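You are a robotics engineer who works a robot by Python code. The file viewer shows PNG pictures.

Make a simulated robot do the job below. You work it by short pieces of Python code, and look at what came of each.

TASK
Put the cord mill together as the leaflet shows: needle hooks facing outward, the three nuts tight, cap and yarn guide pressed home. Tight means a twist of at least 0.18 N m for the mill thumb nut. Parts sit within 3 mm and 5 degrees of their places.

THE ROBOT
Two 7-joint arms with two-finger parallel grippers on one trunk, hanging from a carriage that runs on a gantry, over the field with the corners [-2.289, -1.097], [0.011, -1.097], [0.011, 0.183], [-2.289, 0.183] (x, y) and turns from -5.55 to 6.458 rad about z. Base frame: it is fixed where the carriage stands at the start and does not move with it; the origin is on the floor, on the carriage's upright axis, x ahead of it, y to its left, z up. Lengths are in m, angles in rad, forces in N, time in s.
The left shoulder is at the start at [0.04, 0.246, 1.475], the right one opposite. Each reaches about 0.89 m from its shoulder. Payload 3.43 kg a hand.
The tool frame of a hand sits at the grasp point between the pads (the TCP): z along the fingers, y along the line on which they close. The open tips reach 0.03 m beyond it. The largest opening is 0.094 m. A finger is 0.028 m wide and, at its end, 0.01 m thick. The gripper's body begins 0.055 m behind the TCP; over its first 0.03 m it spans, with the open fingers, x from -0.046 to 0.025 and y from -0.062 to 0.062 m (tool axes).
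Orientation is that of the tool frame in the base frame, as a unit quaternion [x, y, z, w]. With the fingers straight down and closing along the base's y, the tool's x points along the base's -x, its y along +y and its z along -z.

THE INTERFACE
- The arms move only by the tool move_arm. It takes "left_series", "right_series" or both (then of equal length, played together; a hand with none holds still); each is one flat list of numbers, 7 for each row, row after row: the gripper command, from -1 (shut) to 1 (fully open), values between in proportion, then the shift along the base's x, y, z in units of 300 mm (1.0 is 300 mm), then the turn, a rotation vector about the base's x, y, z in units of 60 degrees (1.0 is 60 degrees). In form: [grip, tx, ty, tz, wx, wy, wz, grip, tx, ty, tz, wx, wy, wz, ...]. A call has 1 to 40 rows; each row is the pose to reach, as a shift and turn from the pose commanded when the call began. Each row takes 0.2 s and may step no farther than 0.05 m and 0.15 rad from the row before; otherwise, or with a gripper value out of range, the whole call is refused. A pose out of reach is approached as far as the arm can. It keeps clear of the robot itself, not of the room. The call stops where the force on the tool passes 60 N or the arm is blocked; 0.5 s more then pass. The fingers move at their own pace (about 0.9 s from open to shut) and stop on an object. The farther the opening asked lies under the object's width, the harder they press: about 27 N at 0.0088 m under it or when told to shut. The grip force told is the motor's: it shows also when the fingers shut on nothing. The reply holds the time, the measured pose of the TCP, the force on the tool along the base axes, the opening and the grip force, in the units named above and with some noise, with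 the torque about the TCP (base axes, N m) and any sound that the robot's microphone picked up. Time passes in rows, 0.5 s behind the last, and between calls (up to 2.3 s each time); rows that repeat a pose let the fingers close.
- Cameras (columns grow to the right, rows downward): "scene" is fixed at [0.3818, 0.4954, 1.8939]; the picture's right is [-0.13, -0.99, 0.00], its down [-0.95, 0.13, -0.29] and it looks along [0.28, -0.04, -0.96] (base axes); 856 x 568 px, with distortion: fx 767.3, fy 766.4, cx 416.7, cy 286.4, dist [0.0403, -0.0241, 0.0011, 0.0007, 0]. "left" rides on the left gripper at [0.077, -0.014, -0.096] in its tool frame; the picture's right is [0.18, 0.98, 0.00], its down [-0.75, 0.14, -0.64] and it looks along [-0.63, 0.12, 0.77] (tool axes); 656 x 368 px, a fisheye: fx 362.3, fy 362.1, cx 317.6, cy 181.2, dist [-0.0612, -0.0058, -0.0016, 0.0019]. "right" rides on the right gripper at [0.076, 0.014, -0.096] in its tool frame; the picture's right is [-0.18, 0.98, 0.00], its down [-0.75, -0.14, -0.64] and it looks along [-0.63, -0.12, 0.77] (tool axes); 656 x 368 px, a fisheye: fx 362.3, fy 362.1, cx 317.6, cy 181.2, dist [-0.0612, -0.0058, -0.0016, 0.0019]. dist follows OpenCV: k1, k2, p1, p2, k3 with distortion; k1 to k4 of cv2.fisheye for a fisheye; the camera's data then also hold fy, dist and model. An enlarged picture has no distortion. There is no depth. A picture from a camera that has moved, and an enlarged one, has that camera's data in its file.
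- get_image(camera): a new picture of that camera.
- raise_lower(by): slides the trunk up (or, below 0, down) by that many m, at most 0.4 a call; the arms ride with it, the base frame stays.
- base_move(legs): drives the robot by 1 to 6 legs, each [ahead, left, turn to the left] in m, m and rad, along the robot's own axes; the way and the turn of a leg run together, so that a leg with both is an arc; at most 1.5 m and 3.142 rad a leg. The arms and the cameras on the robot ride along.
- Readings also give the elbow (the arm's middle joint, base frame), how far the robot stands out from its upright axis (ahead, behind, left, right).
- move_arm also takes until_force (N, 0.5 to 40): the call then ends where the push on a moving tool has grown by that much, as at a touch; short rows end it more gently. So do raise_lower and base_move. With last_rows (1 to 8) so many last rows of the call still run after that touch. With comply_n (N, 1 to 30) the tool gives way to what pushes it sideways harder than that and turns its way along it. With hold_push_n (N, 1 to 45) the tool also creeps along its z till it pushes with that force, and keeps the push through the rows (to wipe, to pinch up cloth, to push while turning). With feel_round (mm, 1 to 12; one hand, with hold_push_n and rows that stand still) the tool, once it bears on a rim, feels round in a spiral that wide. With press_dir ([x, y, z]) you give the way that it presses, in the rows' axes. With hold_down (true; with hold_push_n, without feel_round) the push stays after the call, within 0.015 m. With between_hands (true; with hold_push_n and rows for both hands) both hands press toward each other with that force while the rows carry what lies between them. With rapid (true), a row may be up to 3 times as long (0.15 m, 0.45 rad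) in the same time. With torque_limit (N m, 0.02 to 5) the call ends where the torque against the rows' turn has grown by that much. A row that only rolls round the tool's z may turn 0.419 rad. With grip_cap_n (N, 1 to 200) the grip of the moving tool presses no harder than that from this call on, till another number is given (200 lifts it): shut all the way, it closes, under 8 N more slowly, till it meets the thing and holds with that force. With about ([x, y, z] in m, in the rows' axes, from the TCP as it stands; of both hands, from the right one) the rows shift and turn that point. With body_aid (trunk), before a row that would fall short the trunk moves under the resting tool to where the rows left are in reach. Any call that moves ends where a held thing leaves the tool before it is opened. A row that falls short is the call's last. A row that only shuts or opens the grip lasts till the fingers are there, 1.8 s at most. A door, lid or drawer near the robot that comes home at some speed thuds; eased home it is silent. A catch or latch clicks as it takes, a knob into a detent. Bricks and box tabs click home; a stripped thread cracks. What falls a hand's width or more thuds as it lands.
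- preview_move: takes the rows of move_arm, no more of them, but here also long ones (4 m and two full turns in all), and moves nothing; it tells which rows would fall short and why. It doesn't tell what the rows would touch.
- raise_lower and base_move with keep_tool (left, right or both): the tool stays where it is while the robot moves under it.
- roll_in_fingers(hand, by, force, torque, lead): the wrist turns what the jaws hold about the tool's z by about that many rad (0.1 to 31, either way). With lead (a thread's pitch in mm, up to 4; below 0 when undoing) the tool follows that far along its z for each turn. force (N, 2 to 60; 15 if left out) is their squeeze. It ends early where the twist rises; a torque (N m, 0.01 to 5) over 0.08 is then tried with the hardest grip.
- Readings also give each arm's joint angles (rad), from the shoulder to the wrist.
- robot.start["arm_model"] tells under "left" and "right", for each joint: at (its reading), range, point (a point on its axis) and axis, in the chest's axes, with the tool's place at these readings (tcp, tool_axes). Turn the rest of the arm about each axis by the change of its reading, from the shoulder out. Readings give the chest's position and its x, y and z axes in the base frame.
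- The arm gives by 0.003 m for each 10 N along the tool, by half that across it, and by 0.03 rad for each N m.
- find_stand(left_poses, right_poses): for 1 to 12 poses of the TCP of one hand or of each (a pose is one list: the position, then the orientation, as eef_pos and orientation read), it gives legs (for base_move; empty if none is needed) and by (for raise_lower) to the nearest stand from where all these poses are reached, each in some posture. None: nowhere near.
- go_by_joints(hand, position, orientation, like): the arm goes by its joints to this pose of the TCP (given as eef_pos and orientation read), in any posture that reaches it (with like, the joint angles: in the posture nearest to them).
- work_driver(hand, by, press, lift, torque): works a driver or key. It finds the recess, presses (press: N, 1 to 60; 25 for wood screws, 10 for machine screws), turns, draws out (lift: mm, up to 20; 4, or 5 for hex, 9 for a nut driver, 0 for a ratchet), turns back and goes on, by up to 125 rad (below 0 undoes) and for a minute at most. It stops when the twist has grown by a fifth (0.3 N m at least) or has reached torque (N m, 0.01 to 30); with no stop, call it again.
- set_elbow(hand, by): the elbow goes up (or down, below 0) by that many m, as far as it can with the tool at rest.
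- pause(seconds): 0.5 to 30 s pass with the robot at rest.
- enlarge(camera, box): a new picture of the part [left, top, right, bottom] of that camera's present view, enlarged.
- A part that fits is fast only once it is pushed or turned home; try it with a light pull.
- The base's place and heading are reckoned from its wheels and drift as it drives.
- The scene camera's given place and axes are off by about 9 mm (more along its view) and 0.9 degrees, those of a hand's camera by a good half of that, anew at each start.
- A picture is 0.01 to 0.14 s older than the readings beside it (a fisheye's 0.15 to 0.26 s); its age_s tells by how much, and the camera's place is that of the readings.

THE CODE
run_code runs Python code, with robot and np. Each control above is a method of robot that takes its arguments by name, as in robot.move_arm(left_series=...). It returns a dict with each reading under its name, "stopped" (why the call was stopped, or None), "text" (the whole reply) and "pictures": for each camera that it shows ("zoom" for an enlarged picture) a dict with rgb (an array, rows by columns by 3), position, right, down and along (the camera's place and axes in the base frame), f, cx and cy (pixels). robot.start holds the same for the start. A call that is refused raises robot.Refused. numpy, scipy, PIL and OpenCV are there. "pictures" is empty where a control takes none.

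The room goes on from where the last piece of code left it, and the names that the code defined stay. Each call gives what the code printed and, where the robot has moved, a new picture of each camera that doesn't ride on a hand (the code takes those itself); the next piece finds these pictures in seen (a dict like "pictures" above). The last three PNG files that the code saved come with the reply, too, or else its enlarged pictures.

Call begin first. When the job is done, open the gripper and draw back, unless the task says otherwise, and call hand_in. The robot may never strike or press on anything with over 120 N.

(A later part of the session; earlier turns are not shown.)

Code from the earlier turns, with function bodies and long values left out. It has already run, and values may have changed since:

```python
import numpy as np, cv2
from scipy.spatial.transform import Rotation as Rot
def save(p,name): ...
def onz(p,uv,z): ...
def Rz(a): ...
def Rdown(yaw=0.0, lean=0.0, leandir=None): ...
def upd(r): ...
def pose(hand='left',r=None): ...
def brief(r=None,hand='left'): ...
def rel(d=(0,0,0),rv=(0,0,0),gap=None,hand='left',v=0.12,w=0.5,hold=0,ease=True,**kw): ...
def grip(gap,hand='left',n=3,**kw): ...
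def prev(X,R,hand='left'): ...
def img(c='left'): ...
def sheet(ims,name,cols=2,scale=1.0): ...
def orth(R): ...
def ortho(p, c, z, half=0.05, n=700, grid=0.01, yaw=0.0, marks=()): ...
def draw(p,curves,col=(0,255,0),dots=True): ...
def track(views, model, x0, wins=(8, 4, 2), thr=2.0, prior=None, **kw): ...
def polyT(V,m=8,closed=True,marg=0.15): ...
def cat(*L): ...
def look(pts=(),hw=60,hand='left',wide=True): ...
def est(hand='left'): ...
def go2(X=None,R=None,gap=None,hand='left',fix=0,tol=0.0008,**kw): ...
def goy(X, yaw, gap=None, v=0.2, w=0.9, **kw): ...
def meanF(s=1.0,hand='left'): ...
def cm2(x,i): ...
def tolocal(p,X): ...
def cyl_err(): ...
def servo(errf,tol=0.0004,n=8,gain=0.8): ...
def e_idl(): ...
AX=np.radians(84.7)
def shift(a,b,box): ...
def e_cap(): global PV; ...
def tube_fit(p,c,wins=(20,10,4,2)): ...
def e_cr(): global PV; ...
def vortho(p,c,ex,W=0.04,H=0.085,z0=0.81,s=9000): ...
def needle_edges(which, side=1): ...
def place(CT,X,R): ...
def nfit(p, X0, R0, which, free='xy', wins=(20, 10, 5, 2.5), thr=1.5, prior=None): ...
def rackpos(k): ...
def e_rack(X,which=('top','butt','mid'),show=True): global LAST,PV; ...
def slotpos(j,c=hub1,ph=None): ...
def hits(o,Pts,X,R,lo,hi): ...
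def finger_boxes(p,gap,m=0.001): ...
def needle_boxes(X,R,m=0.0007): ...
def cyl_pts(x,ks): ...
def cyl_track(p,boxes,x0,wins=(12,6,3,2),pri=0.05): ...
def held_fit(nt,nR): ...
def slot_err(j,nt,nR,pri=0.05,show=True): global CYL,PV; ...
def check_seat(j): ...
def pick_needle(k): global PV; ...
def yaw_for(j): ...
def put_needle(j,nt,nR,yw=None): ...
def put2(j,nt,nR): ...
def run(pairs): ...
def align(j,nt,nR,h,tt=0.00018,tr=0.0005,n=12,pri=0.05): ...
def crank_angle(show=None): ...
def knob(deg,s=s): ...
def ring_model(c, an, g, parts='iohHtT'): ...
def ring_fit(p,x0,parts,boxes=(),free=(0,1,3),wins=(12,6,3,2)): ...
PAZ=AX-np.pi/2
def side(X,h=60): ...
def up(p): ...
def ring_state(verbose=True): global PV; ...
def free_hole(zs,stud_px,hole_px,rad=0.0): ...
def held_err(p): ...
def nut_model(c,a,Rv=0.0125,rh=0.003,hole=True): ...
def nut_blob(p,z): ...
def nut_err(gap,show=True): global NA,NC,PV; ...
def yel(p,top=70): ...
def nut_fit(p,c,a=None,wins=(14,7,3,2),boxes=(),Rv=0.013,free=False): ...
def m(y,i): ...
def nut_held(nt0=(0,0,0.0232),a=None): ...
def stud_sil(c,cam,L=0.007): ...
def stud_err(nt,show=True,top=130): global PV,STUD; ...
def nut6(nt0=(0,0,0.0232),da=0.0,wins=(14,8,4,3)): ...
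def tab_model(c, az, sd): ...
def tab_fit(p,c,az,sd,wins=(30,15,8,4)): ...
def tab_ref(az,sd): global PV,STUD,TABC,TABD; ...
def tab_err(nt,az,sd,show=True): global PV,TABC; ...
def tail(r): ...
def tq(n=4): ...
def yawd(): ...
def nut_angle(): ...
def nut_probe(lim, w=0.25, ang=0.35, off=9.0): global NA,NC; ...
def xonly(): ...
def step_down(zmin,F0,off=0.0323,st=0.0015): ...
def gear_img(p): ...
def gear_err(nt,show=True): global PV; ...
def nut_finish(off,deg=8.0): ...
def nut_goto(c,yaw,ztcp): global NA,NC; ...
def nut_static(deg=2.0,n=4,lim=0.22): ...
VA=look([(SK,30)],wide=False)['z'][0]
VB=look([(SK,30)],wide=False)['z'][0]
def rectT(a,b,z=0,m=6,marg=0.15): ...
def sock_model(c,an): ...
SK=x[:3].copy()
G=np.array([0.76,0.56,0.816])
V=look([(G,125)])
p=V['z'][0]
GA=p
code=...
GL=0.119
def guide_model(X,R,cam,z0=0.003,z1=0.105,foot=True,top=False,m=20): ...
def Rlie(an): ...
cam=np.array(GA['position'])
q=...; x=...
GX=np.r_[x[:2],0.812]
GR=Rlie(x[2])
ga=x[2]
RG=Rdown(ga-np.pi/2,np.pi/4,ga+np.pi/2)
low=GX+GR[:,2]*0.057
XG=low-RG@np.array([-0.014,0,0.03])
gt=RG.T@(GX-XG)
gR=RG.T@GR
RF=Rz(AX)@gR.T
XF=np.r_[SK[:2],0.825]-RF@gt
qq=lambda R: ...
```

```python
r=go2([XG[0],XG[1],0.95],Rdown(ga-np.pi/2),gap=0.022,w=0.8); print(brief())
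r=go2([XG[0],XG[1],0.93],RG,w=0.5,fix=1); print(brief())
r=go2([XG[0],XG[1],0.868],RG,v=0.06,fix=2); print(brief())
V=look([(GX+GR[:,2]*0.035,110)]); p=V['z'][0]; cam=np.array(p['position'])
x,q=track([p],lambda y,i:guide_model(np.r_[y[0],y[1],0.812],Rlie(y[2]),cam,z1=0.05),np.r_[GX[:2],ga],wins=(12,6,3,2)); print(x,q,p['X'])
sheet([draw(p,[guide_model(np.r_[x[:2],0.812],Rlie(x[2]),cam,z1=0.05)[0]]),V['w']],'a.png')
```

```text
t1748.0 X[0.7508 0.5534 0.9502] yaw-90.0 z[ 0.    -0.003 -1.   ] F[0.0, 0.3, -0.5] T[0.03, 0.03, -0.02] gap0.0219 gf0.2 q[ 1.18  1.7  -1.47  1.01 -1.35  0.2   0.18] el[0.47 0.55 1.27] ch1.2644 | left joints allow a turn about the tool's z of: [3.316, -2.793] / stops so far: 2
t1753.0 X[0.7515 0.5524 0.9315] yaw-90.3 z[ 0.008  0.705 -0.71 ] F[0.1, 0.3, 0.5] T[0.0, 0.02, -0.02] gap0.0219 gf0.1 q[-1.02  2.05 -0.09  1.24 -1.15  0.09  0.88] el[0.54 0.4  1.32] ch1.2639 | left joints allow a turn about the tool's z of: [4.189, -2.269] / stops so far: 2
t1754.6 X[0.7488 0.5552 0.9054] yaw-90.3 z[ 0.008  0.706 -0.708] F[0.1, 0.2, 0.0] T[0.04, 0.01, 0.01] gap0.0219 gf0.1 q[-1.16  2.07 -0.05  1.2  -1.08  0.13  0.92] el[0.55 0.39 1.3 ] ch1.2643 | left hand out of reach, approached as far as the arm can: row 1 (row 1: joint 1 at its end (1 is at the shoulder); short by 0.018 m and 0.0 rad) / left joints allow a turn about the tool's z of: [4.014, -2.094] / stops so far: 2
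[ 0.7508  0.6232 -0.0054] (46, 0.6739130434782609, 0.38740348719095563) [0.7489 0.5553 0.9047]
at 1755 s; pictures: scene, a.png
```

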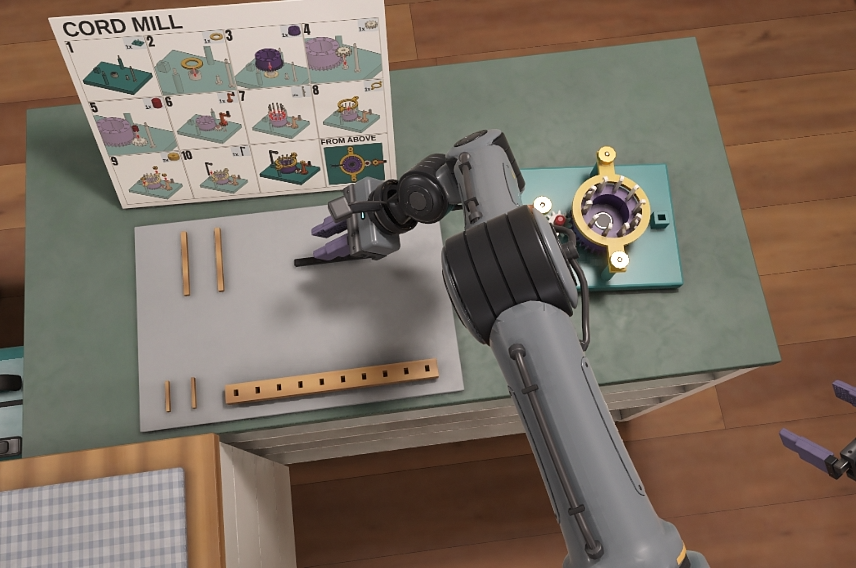

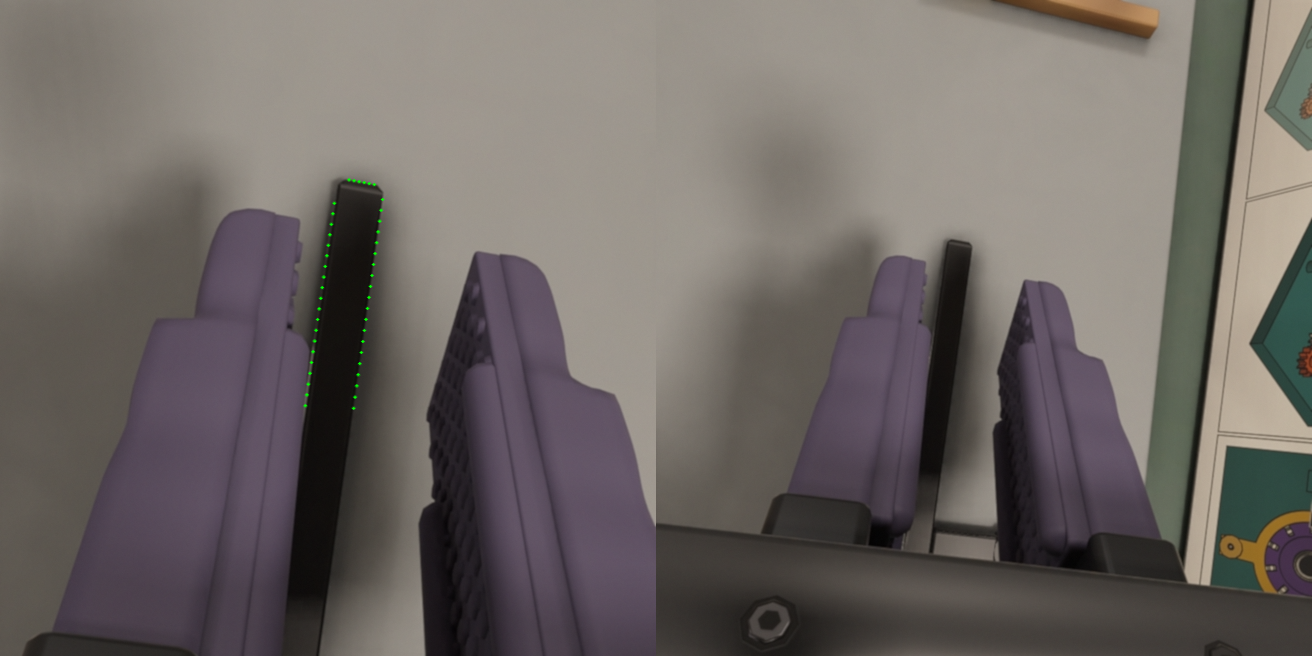

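```python
r=go2([XG[0],XG[1],0.935],RG,v=0.06); print(brief())
r=upd(robot.set_elbow(hand='left',by=-0.08)); print(brief())
```

```text
t1756.1 X[0.7495 0.553  0.9341] yaw-90.4 z[ 0.003  0.706 -0.708] F[-0.9, -1.1, 0.0] T[-0.01, 0.04, 0.01] gap0.0219 gf0.1 q[-1.02  2.07 -0.12  1.24 -1.13  0.12  0.88] el[0.54 0.4  1.32] ch1.2643 | left joints allow a turn about the tool's z of: [4.189, -2.269] / stops so far: 2
t1757.3 X[0.7497 0.5528 0.9339] yaw-90.2 z[-0.001  0.706 -0.708] F[0.5, -0.4, -1.0] T[0.0, -0.04, -0.02] gap0.0219 gf0.0 q[-1.09  1.84  0.34  1.14 -1.4  -0.19  0.69] el[0.53 0.45 1.28] ch1.2609 | left hand out of reach, approached as far as the arm can: row 1 / stops so far: 2
at 1757 s; pictures: scene
```

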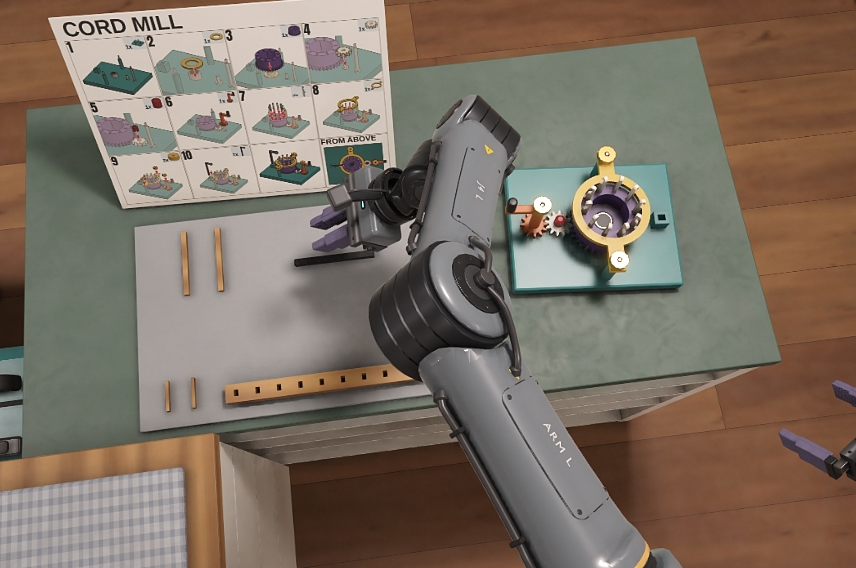

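```python
S=img('scene'); print(onz(S,np.array([[779,362.],[470,405.],[225,440.]]),0.8)); Xr,Rr=pose('right'); print(Xr,[(Xr+Rr@[sx*0.014,sy*0.06,0.03]).round(3) for sx in(-1,1) for sy in (-1,1)])
r=upd(robot.raise_lower(by=-0.03)); r=upd(robot.raise_lower(by=0.862-est()[0][2],until_force=5)); print(brief())
def lie_err(show=True):
    global GX,ga,PV
    V=look([(GX+Rlie(ga)[:,2]*0.025,100)],wide=False); p=V['z'][0]; cam=np.array(p['position'])
    x,q=track([p],lambda y,i:guide_model(np.r_[y[0],y[1],0.812],Rlie(y[2]),cam,z1=0.035),np.r_[GX[:2],ga],wins=(15,8,4,2),prior=np.array([1,1,0.002]))
    GX=np.r_[x[:2],0.812]; PV=draw(p,[guide_model(GX,Rlie(x[2]),cam,z1=0.035)[0]])
    low=GX+Rlie(ga)[:,2]*0.057; e=low-(p['X']+p['R']@[-0.014,0,0.03])
    if show: print(GX,x[2].round(4),q,'err',(e[:2]*1000).round(1),'corner z %.4f'%(p['X']+p['R']@[-0.014,0,0.03])[2],p['R'][:,1].round(3))
    e[2]=0; return e
e=lie_err(); save(PV,'a.png')
```

```text
[[ 0.5254 -0.047   0.8   ]
 [ 0.521   0.4007  0.8   ]
 [ 0.518   0.7479  0.8   ]]
[ 0.421  -0.0718  0.8644] [array([ 0.478, -0.107,  0.851]), array([ 0.415, -0.005,  0.851]), array([ 0.461, -0.118,  0.833]), array([ 0.397, -0.016,  0.832])]
t1761.6 X[0.7504 0.5531 0.8629] yaw-90.2 z[ 0.002  0.706 -0.708] F[-0.6, -0.8, 1.3] T[-0.01, -0.01, -0.02] gap0.0219 gf0.1 q[-1.13  1.84  0.36  1.14 -1.4  -0.19  0.69] el[0.53 0.45 1.21] ch1.1948 | stops so far: 2
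[0.7499 0.6234 0.812 ] -0.0052 (25, 0.9285714285714286, 0.04591999620464597) err [-1.1  2. ] corner z 0.8318 [ 1.    -0.005 -0.003]
at 1762 s; pictures: scene, a.png
```

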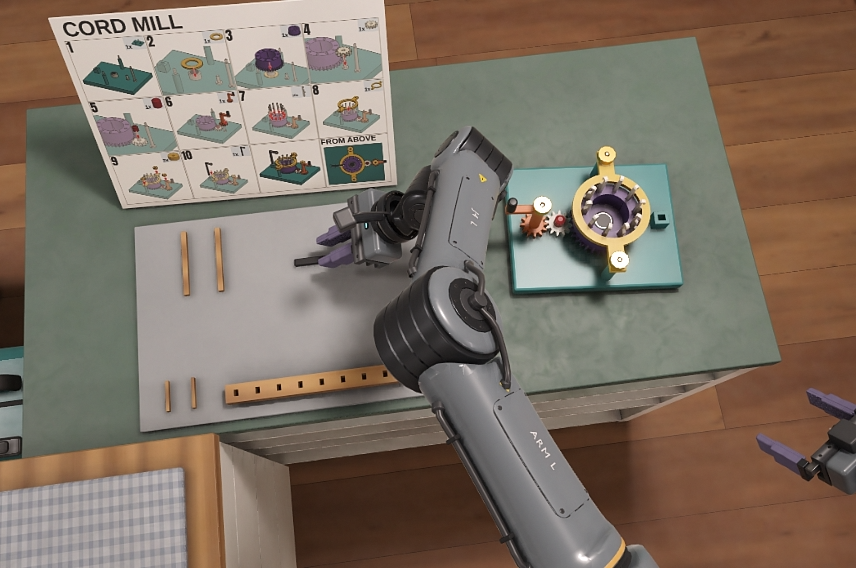

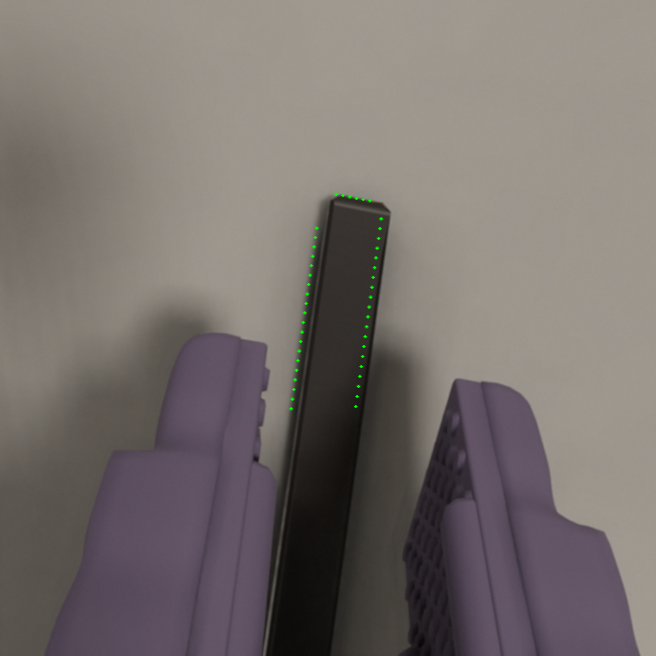

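```python
code='''
def dark(p,lo=25,hi=80):
    q={k:v for k,v in p.items() if isinstance(k,str)}; f=p['rgb'].astype(float).mean(2); y=np.clip((f-lo)/(hi-lo),0,1)*250; q['rgb']=np.repeat(y[...,None],3,2).astype(np.uint8); return q
'''
exec(code); open('h20.py','a').write(code)
def lie_err(show=True):
    global GX,ga,PV,PL
    V=look([(GX+Rlie(ga)[:,2]*0.025,100)],wide=False); p=V['z'][0]; cam=np.array(p['position']); PL=p
    x,q=track([dark(p,45,90)],lambda y,i:guide_model(np.r_[y[0],y[1],0.812],Rlie(y[2]),cam,z1=0.035),np.r_[GX[:2],ga],wins=(15,8,4,2),prior=np.array([1,1,0.002]))
    GX=np.r_[x[:2],0.812]; PV=draw(p,[guide_model(GX,Rlie(x[2]),cam,z1=0.035)[0]])
    low=GX+Rlie(ga)[:,2]*0.057; e=low-(p['X']+p['R']@[-0.014,0,0.03])
    if show: print(GX,x[2].round(4),q,'err',(e[:2]*1000).round(1),'corner z %.4f'%(p['X']+p['R']@[-0.014,0,0.03])[2],p['R'][:,1].round(3))
    e[2]=0; return e
e=lie_err(); a=PV
r=upd(robot.raise_lower(by=-0.0222,until_force=3)); print(brief())
e=lie_err(); sheet([a,PV],'a.png')
```

```text
[0.7501 0.6232 0.812 ] -0.0094 (27, 0.8666666666666667, 0.12463063501782959) err [-0.8  1.8] corner z 0.8317 [ 1.    -0.005 -0.003]
t1764.5 X[0.7504 0.5541 0.8406] yaw-90.2 z[ 0.002  0.706 -0.708] F[-0.2, 0.5, -0.6] T[0.0, 0.0, 0.0] gap0.0219 gf0.0 q[-1.12  1.84  0.36  1.14 -1.4  -0.19  0.69] el[0.53 0.45 1.19] ch1.1714 | stops so far: 2
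[0.7506 0.6226 0.812 ] -0.0052 (45, 1.0, 0.06191179453445327) err [0.3 1.1] corner z 0.8085 [ 1.    -0.005 -0.003]
at 1765 s; pictures: scene, a.png
```

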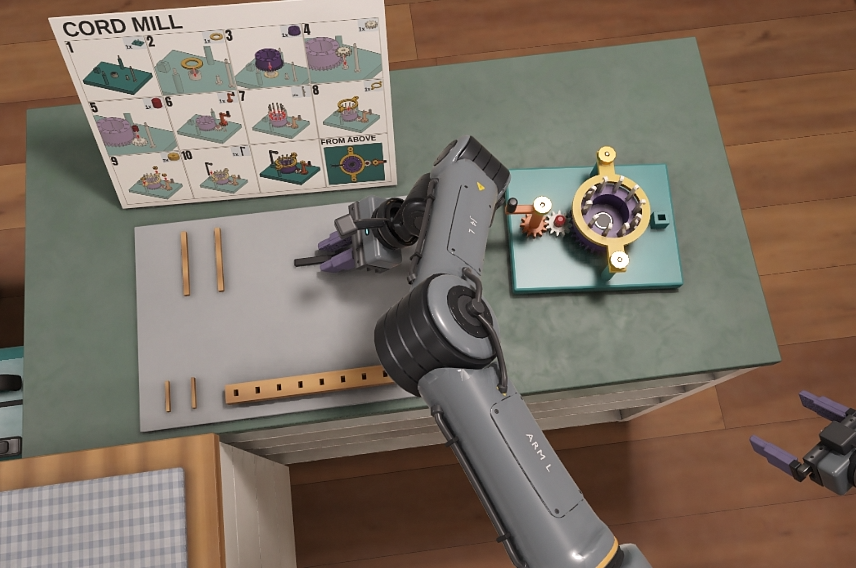

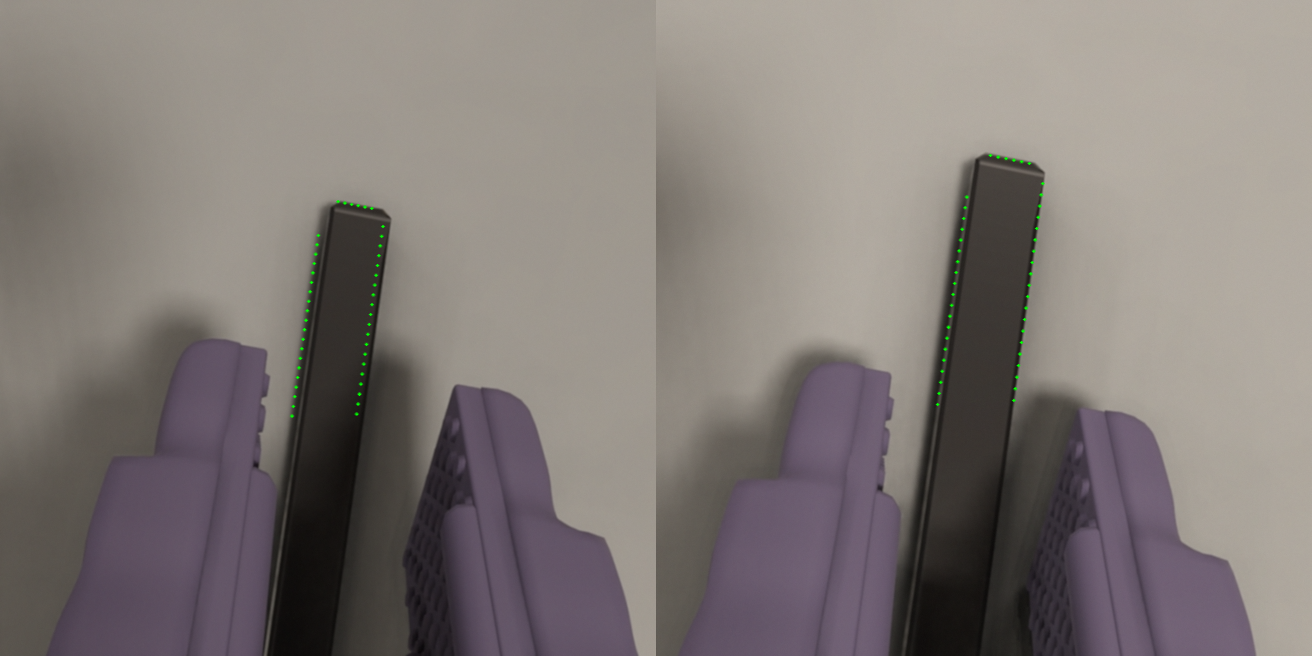

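```python
F0=meanF(1.0)[0]
for i in range(4):
    r=upd(robot.raise_lower(by=-0.001)); F=meanF(1.0)[0]-F0; print(est()[0][2].round(4),F.round(1))
    if F[2]>1.5: break
r=upd(robot.raise_lower(by=0.001)); print(est()[0][2].round(4),(meanF(1.0)[0]-F0).round(1))
r=grip(0.014,n=2); r=grip(0.0,n=4,grip_cap_n=200); print(brief())
e=lie_err(); a=PV; p=PL; gt=tolocal(p,GX); gR=p['R'].T@Rlie(ga); print(gt,gR.round(3))
r=upd(robot.raise_lower(by=0.02)); print(brief())
X,R=est(); V=look([(X+R@(gt+gR[:,2]*0.025),100)]); p=V['z'][0]
sheet([a,draw(p,[guide_model(p['X']+p['R']@gt,p['R']@gR,p['position'],z1=0.035)[0]])],'a.png')
```

```text
0.8383 [-0.1 -1.8  1.9]
0.8402 [ 0.1 -0.1  0.3]
t1771.6 X[0.7502 0.5541 0.8397] yaw-90.2 z[ 0.002  0.706 -0.708] F[0.7, 0.4, 0.2] T[-0.02, 0.01, -0.02] gap0.0089 gf26.4 q[-1.11  1.84  0.36  1.14 -1.41 -0.2   0.69] el[0.53 0.45 1.19] ch1.1687 | left joints allow a turn about the tool's z of: [4.189, -2.269] / stops so far: 2
[0.7505 0.6237 0.812 ] -0.0039 (40, 0.9767441860465116, 0.1911687198097205) err [-0.4  1.3] corner z 0.8090 [ 1.    -0.004 -0.001]
[ 0.0295 -0.0004  0.069 ] [[ 0.001  0.705 -0.709]
 [ 1.    -0.001 -0.001]
 [-0.002 -0.709 -0.705]]
t1773.0 X[0.7487 0.5528 0.8594] yaw-90.2 z[ 0.002  0.706 -0.708] F[-0.5, -0.4, -0.2] T[0.03, 0.02, -0.01] gap0.0089 gf27.2 q[-1.09  1.84  0.35  1.14 -1.41 -0.2   0.69] el[0.53 0.45 1.2 ] ch1.1865 | stops so far: 2
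at 1774 s; pictures: scene, a.png
```

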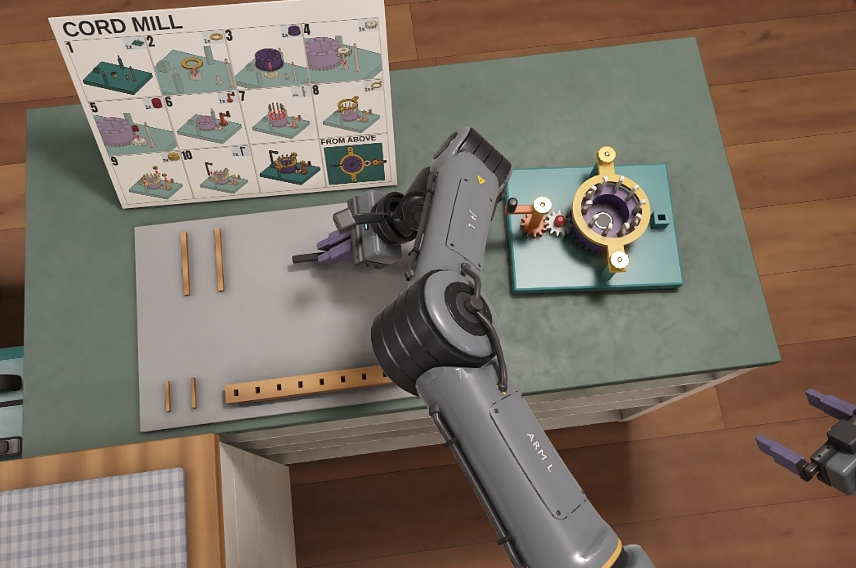

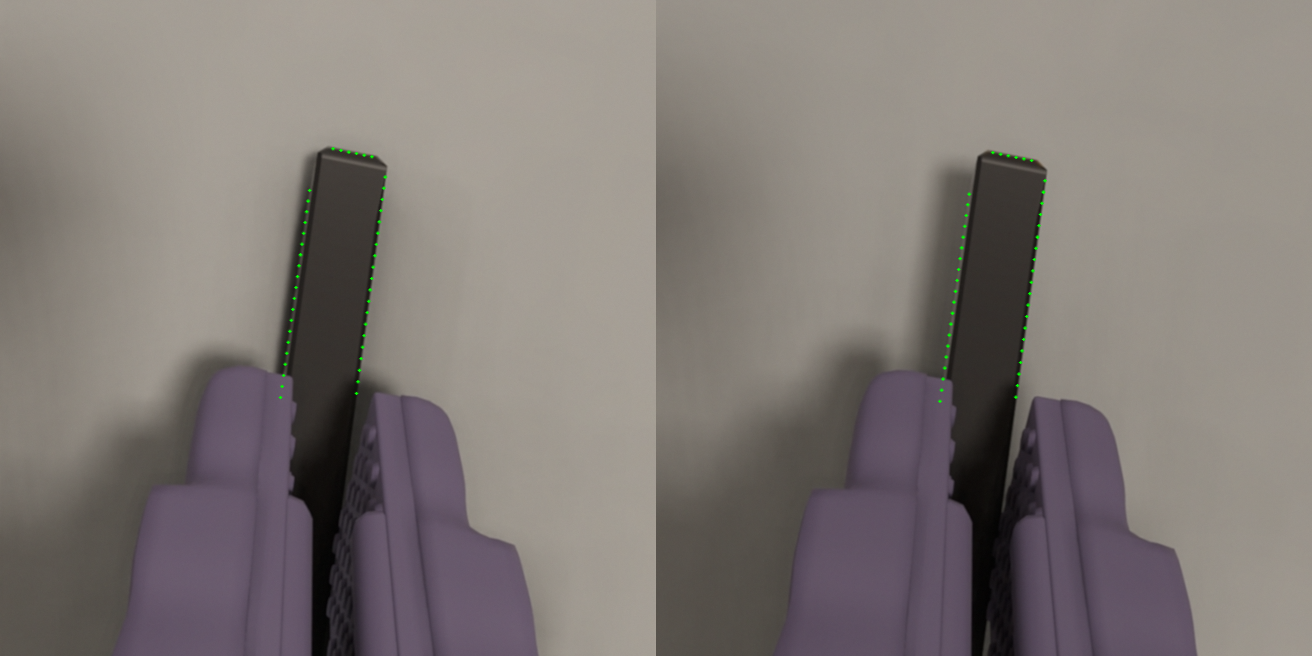

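```python
r=upd(robot.raise_lower(by=0.16)); print(brief())
print(prev([0.68,0.60,1.03],Rdown(-1.3)))
r=go2([0.68,0.60,1.03],Rdown(-1.3),v=0.08,w=0.35); print(brief())
if r['left_joint angles'][0]<0.7:
    r=upd(robot.set_elbow(hand='left',by=-0.09)); print(brief())
X,R=est(); V=look([(X+R@(gt+gR[:,2]*0.025),100)]); p=V['z'][0]
save(draw(p,[guide_model(p['X']+p['R']@gt,p['R']@gR,p['position'],z1=0.035)[0]]),'a.png')
```

```text
t1776.1 X[0.75   0.5526 1.02  ] yaw-90.2 z[ 0.002  0.706 -0.708] F[-0.3, -0.5, 0.0] T[-0.02, -0.01, 0.01] gap0.0089 gf27.5 q[-1.12  1.84  0.37  1.14 -1.41 -0.2   0.69] el[0.53 0.45 1.37] ch1.3488 | stops so far: 2
every row is in reach
t1779.2 X[0.6798 0.6007 1.0305] yaw-74.5 z[-0.     0.003 -1.   ] F[-1.2, 0.5, -0.4] T[-0.01, 0.0, -0.06] gap0.0089 gf26.9 q[ 0.37  2.02 -1.34  1.44 -0.69  0.52  0.85] el[0.43 0.55 1.46] ch1.3484 | left joints allow a turn about the tool's z of: [4.887, -2.443] / stops so far: 2
t1781.2 X[0.6803 0.6005 1.0303] yaw-74.5 z[-0.001  0.006 -1.   ] F[-0.1, 0.7, -0.1] T[0.0, -0.02, 0.02] gap0.0089 gf27.2 q[ 1.27  1.95 -1.64  1.31 -1.26  0.19  0.5 ] el[0.4  0.6  1.38] ch1.3485 | stops so far: 2
at 1782 s; pictures: scene, a.png
```

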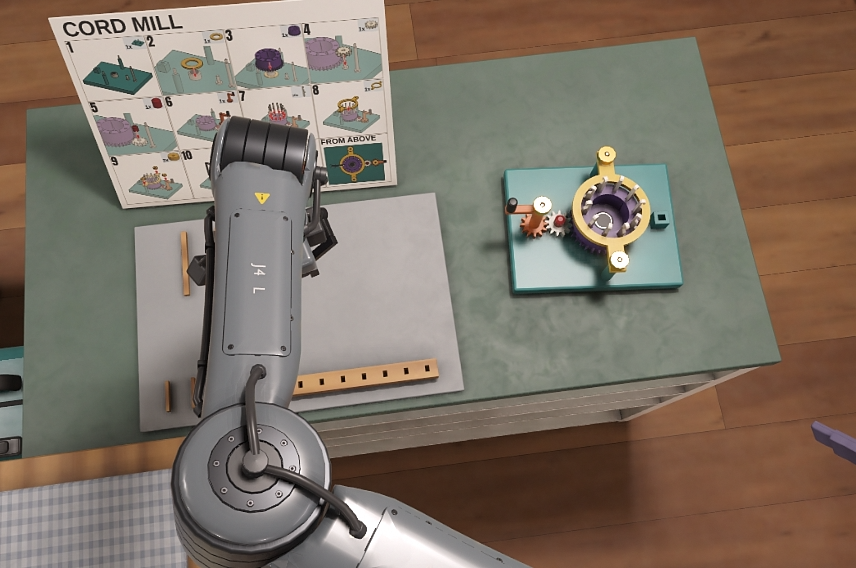

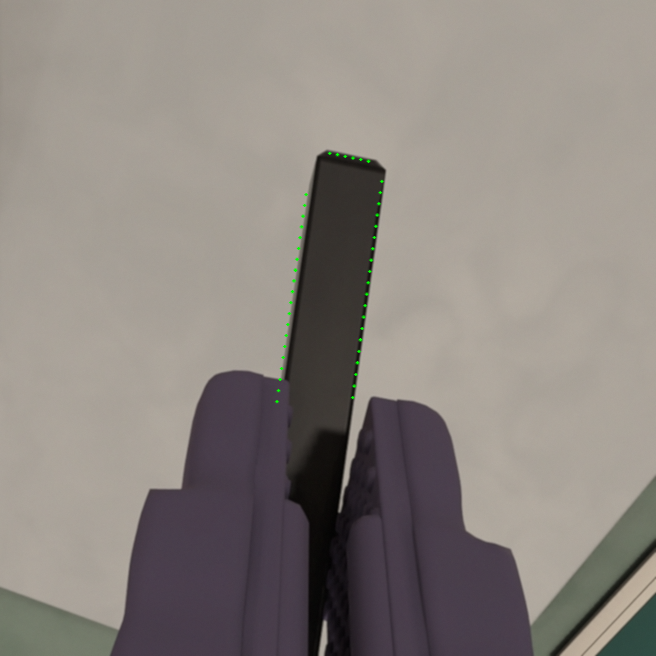

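```python
gt=np.array([0.0295,-0.0001,0.069]); gR=np.array([[0,0.705,-0.709],[1,0,0],[0,-0.709,-0.705]]); gR=orth(gR)
RF=Rz(AX)@gR.T
def gpose(foot): return np.array(foot)-RF@gt
r=go2([0.68,0.36,1.04],Rdown(-0.4,0.3,-0.4),v=0.15,w=0.5); print(brief())
X1=gpose(np.r_[SK[:2],0.965]); print(X1,prev(X1,RF))
r=go2(X1,RF,v=0.12,w=0.4,fix=1); print(brief())
X,R=est(); V=look([(X+R@(gt+gR[:,2]*0.025),100)]); p=V['z'][0]
sheet([draw(p,[guide_model(p['X']+p['R']@gt,p['R']@gR,p['position'],z1=0.035)[0]]),up(side(X+R@(gt+gR[:,2]*0.04),70))],'a.png')
```

```text
t1784.0 X[0.6794 0.3614 1.0391] yaw-23.1 z[ 0.269 -0.116 -0.956] F[-0.2, 0.1, -0.5] T[-0.03, 0.01, -0.02] gap0.0089 gf26.8 q[ 1.47  1.9  -1.66  1.93 -1.12 -0.17  2.01] el[0.41 0.59 1.35] ch1.3457 | left joints allow a turn about the tool's z of: [5.061, -1.047] / stops so far: 2
[0.7144 0.0786 1.0346] every row is in reach
t1786.9 X[0.7148 0.0786 1.0349] yaw-5.3 z[ 0.71  -0.066 -0.701] F[0.3, -0.4, 1.2] T[0.02, 0.01, 0.01] gap0.0089 gf26.3 q[ 1.48  1.11 -1.78  1.81 -1.16 -0.89  2.94] el[0.55 0.37 1.32] ch1.3462 | left joints allow a turn about the tool's z of: [6.109, -0.175] / stops so far: 2
at 1787 s; pictures: scene, a.png
```

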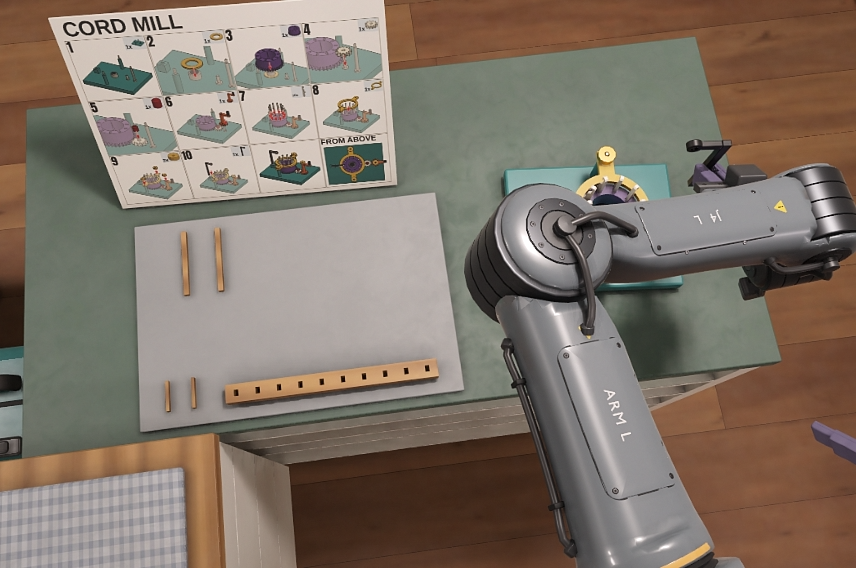

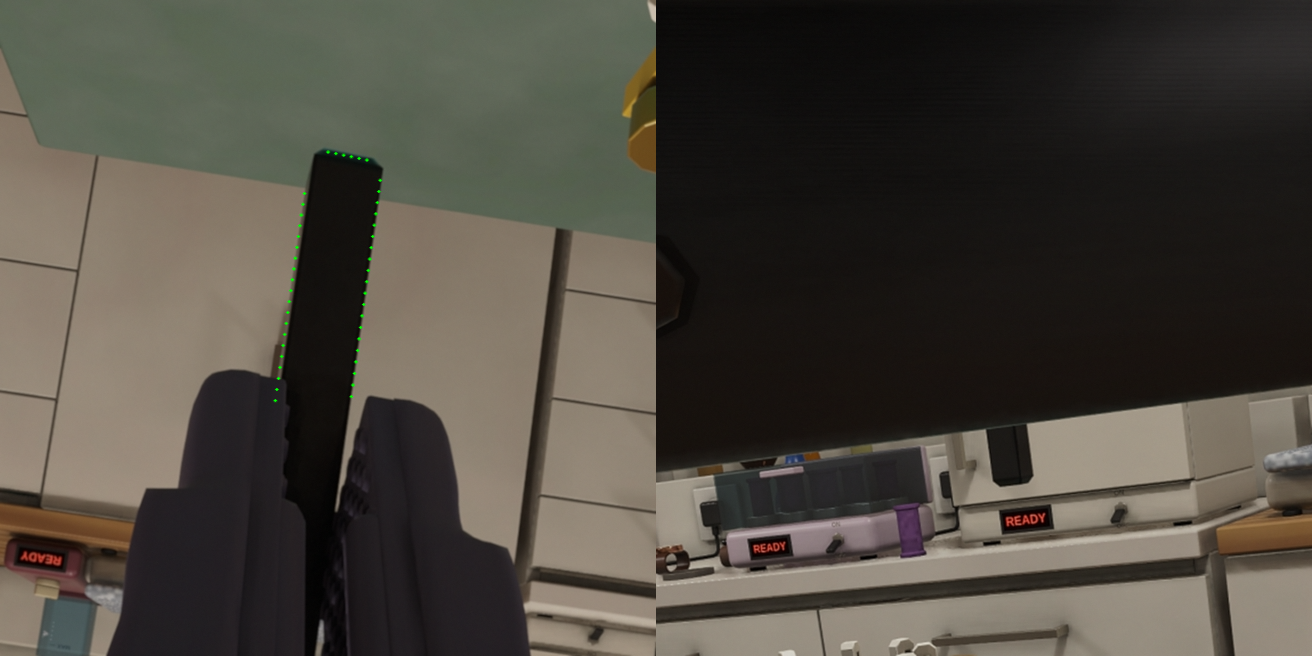

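```python
r=rel([0,0,-0.04],v=0.06,hold=1); print(brief())
r=upd(robot.raise_lower(by=-0.066,until_force=4)); print(brief())
X,R=est(); foot=X+R@gt; print('foot',foot,'up',(R@gR)[:,2].round(3),'yaw %.1f'%np.degrees(np.arctan2((R@gR)[1,0],(R@gR)[0,0])))
V=look([(foot,60)]); p=V['z'][0]
hole=place(rectT(0.0043,0.0053,0,5),SK,Rz(PAZ))[0]
a=draw(p,[guide_model(p['X']+p['R']@gt,p['R']@gR,p['position'],z1=0.03)[0],sock_model(SK,PAZ)[0],hole])
sheet([up(a),up(side(foot,22))],'a.png')
```

```text
t1788.6 X[0.7136 0.078  0.9939] yaw-5.3 z[ 0.71  -0.066 -0.701] F[0.1, 0.8, 0.1] T[0.02, 0.0, 0.03] gap0.0089 gf27.7 q[ 1.4   1.08 -1.81  1.76 -1.02 -0.92  2.88] el[0.56 0.37 1.31] ch1.3462 | left joints allow a turn about the tool's z of: [6.109, -0.175] / stops so far: 2
t1793.3 X[0.7141 0.0769 0.9284] yaw-5.3 z[ 0.71  -0.066 -0.701] F[1.2, -0.9, -1.2] T[0.04, -0.02, 0.02] gap0.0089 gf26.7 q[ 1.4   1.08 -1.82  1.76 -1.   -0.92  2.87] el[0.56 0.37 1.25] ch1.284 | stops so far: 2
foot [0.7419 0.0738 0.8593] up [-0.003 -0.     1.   ] yaw 84.7
Traceback (most recent call last):
  File "code181", line 7, in <module>
    sheet([up(a),up(side(foot,22))],'a.png')
           ~~^^^
  File "code97", line 12, in up
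    def up(p): return np.ascontiguousarray(p['rgb'][::-1,::-1])
                                           ~^^^^^^^
IndexError: only integers, slices (`:`), ellipsis (`...`), numpy.newaxis (`None`) and integer or boolean arrays are valid indices
at 1794 s; pictures: scene, 3338_zoom.png, 3339_zoom.png
```

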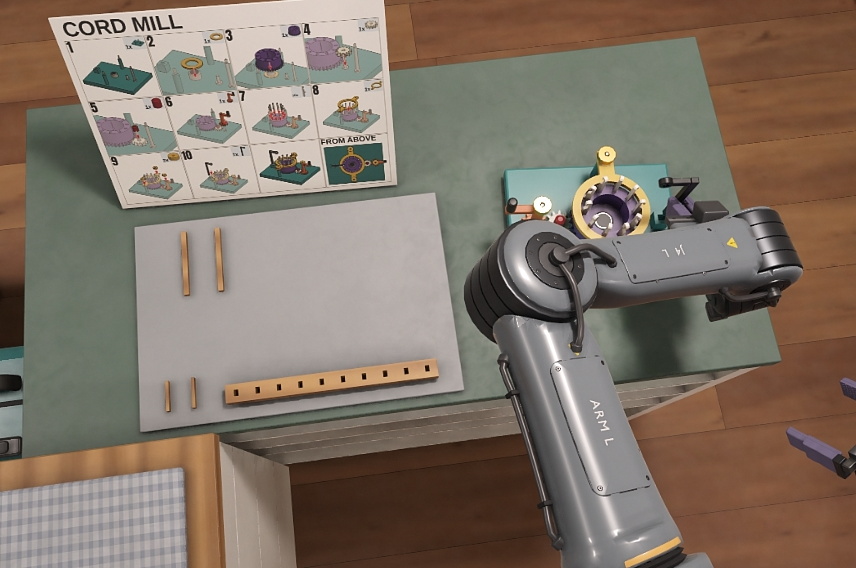

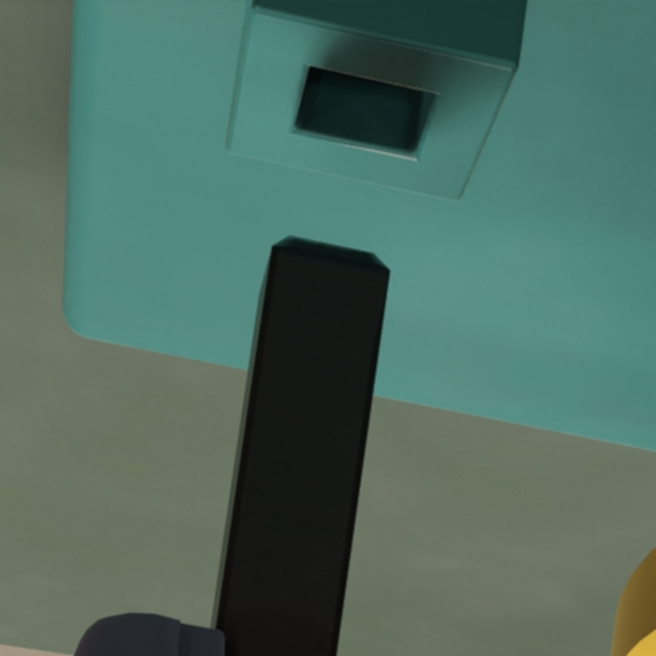

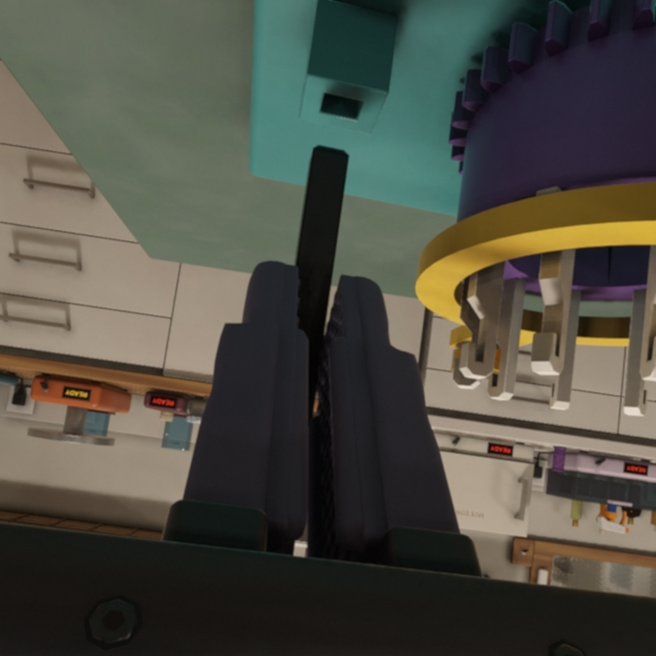

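```python
flip=lambda im: np.ascontiguousarray(im[::-1,::-1])
def sock2(c): return place(cat(rectT(0.0098,0.0108,0,8),rectT(0.0045,0.0055,0,5)),np.array(c),Rz(PAZ))
def ins_err(show=True,zs=0.8455):
    global PV,SK2
    X,R=est(); V=look([(SK2+[0,0,0.012],50)],wide=False); p=V['z'][0]
    fb=(p['X']+p['R']@gt,p['R']@gR,[-0.0058,-0.0045,-0.0008],[0.0058,0.0045,0.12]); vis=~hits(p['position'],sock2(SK2)[0],*fb)
    def m(y,i):
        C,T=sock2([y[0],y[1],zs]); return C[vis],T[vis]
    x,q=track([p],m,SK2[:2],wins=(30,15,8,4),thr=0.7); c=np.r_[x,zs]
    if q[1]>0.5: SK2=c
    foot=p['X']+p['R']@gt; e=c-foot; h=-e[2]; e[2]=0; Rg=p['R']@gR
    PV=flip(draw(p,[guide_model(foot,Rg,p['position'],z1=0.025)[0],m(x,0)[0]]))
    if show: print('  socket',c,q[0],round(q[1],2),'err depth,lateral',(Rz(PAZ).T@e*1000)[:2].round(2),'above %.4f'%h,'up',Rg[:2,2].round(3),'yaw %.1f'%np.degrees(np.arctan2(Rg[1,0],Rg[0,0])))
    return e
SK2=SK.copy(); e=ins_err(); b=side(SK+[0,0,0.02],22)
sheet([PV,up(b)],'a.png')
```

```text
socket [0.7419 0.0753 0.8455] 48 0.5 err depth,lateral [-0.18  1.67] above 0.0138 up [-0.003 -0.   ] yaw 84.7
at 1794 s; pictures: scene, a.png
```

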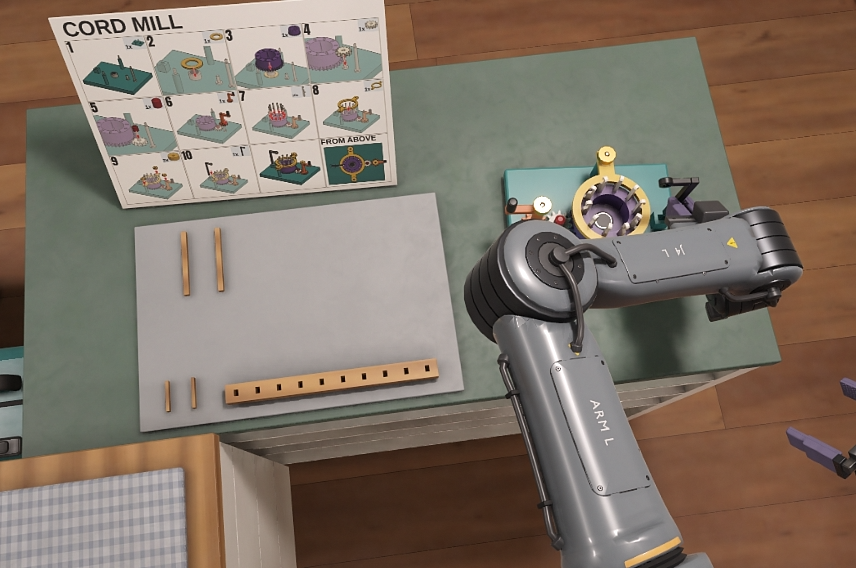

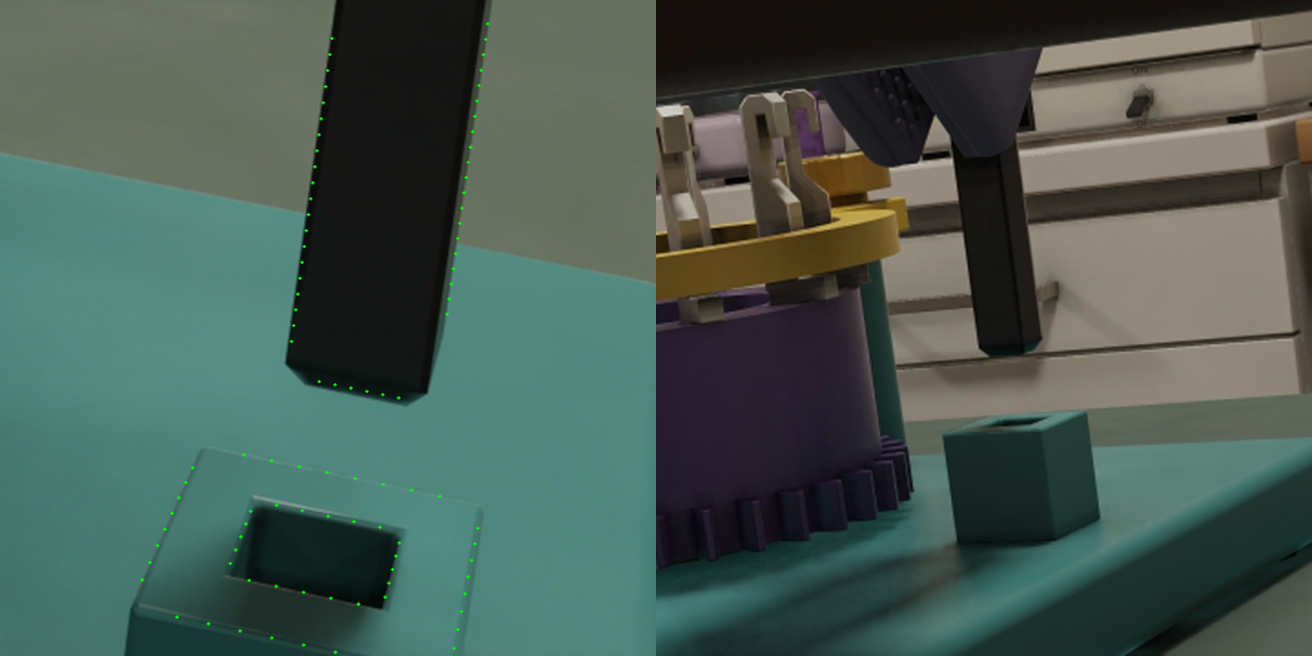

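```python
gt=gt-gR[:,2]*0.0004
r=rel(e*0.8,hold=1); r=upd(robot.raise_lower(by=-0.009,until_force=3))
ok=servo(ins_err,tol=0.0005,n=10,gain=0.6); print(ok)
def side_check():
    b=side(SK+[0,0,0.02],20); cam=np.array(b['position']); d=SK-cam; d[2]=0; d/=np.linalg.norm(d); t=np.array([-d[1],d[0],0])
    X,R=est(); foot=X+R@gt; Rg=R@gR
    # vertical silhouette edges of the block and of the bar, shifted sideways
    cs=place((np.array([[0.01,0.011,0],[-0.01,0.011,0],[-0.01,-0.011,0],[0.01,-0.011,0]])*0.985,np.zeros((4,3))),SK,Rz(PAZ))[0]; s=(cs-SK)@t
    def mb(y,i): return cat(*[polyT([cs[k]+t*y[0]+[0,0,-0.002],cs[k]+t*y[0]+[0,0,-0.016]],12,False,0.02) for k in (np.argmin(s),np.argmax(s))])
    yb,qb=track([b],mb,np.zeros(1),wins=(30,15,6,3),thr=1)
    def mg(y,i): return guide_model(foot+t*y[0],Rot.from_rotvec(d*y[1]).as_matrix()@Rg,cam,z1=0.036,foot=False)
    yg,qg=track([b],mg,np.r_[yb[0],0],wins=(20,10,5,3),thr=1)
    print('side: bar minus block %.2f mm along'%(((foot-SK)@t+yg[0]-yb[0])*1000),t.round(2),'tilt %.3f'%yg[1],qb,qg)
    return flip(draw(b,[mb(yb,0)[0],mg(yg,0)[0]]))
sheet([PV,side_check()],'a.png')
```

```text
socket [0.7436 0.0762 0.8455] 29 0.76 err depth,lateral [1.08 0.  ] above 0.0049 up [-0.005 -0.   ] yaw 84.8
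  socket [0.7429 0.0757 0.8455] 31 0.81 err depth,lateral [-0.14  0.1 ] above 0.0047 up [-0.005  0.001] yaw 84.7
True
side: bar minus block 0.14 mm along [-0.42  0.91  0.  ] tilt -0.012 (24, 1.0, 0.2553759756560045) (40, 0.925, 0.2628226853291815)
at 1797 s; pictures: scene, a.png
```

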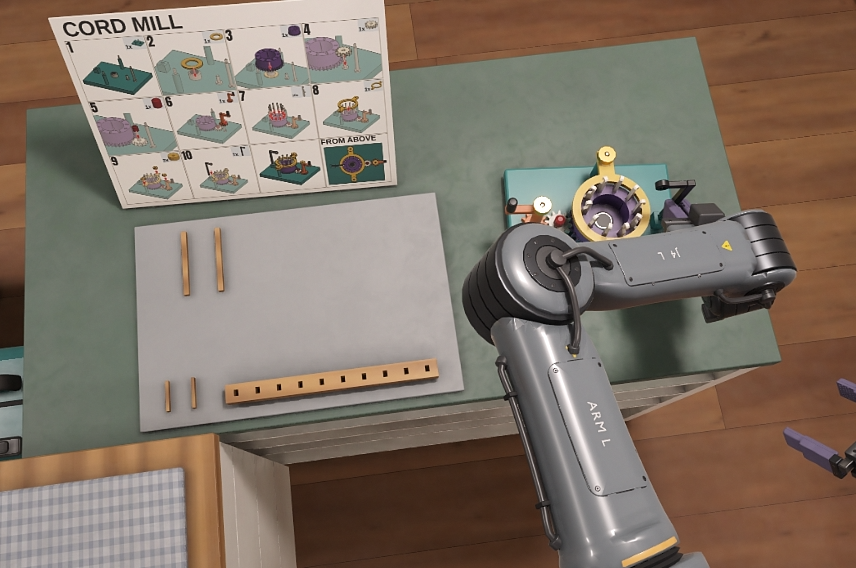

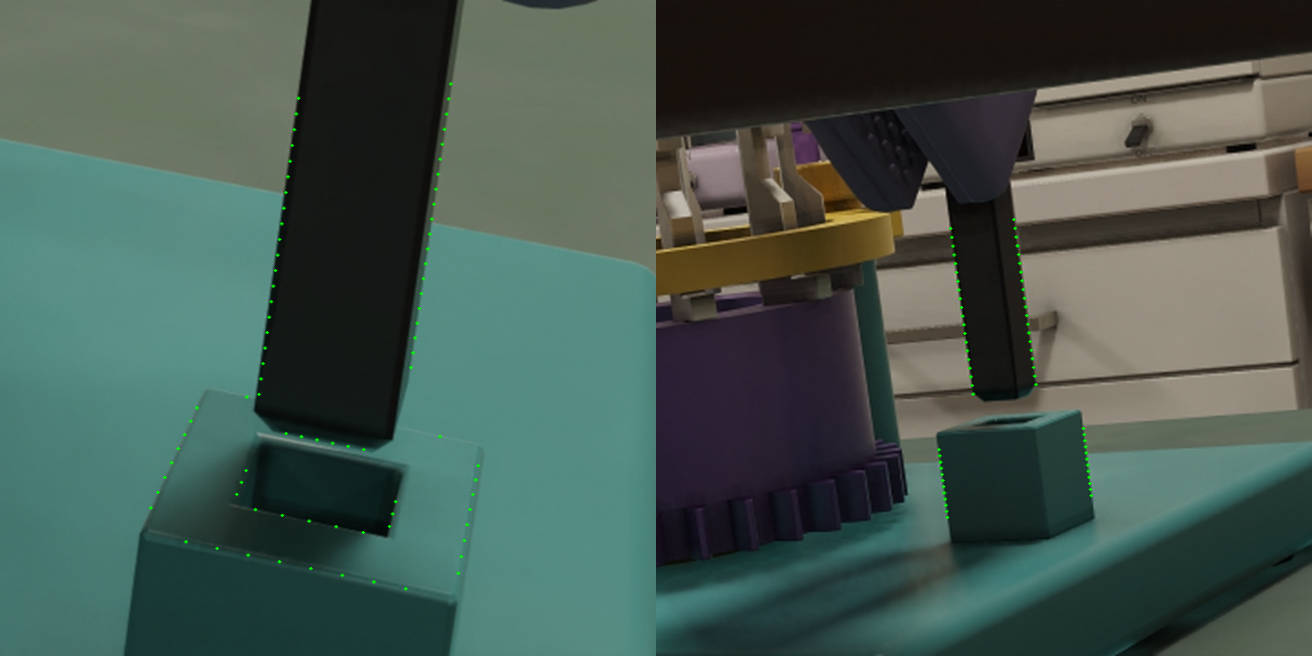

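```python
F0=meanF(1.5)[0]; print(F0)
r=upd(robot.raise_lower(by=-0.003))
for i in range(16):
    F=meanF(1.0)[0]-F0; X,R=est(); foot=X+R@gt; print('foot',foot,F.round(1),[l for l in r['text'].split('\n') if 'sound' in l or 'heard' in l or 'click' in l])
    if F[2]>4.0 or np.linalg.norm(F[:2])>5 or foot[2]<0.824: break
    r=upd(robot.raise_lower(by=-0.0015))
V=look([(SK+[0,0,0.015],60)],wide=False); p=V['z'][0]
sheet([flip(draw(p,[guide_model(p['X']+p['R']@gt,p['R']@gR,p['position'],z0=0.02,z1=0.04,foot=False)[0]])),up(side(SK+[0,0,0.02],20))],'a.png')
```

```text
[ 0.5 -0.2 -0.7]
foot [0.743  0.0748 0.8479] [-0.7 -0.4  1.9] []
foot [0.7422 0.075  0.8451] [-0.5  1.1  0.1] []
foot [0.7435 0.0759 0.8425] [ 0.5 -0.2  1.1] []
foot [0.7431 0.0752 0.8419] [-0.9  0.6  0.6] []
foot [0.7427 0.0756 0.8401] [ 0.2  0.4 -0.1] []
foot [0.7427 0.0758 0.8384] [-0.1  0.8  0.5] []
foot [0.7426 0.0758 0.8386] [-0.8 -0.2  0.5] []
foot [0.7424 0.075  0.8361] [-0.6  0.1  0.4] []
foot [0.7428 0.0748 0.8351] [-0.3 -0.1  0. ] []
foot [0.7432 0.075  0.8339] [-0.1 -0.2  1. ] []
foot [0.7431 0.0759 0.8318] [-0.2 -0.4  0.4] []
foot [0.7433 0.0755 0.8298] [-0.9  0.9  0.8] []
foot [0.7427 0.0757 0.8289] [-0.3 -0.3  0.9] []
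foot [0.7431 0.0763 0.827 ] [-0.5  0.3  0.3] []
foot [0.7431 0.0755 0.8251] [-0.6  0.   0.6] []
foot [0.7423 0.0753 0.8246] [-0.4 -0.1  0.1] []
at 1827 s; pictures: scene, a.png
```

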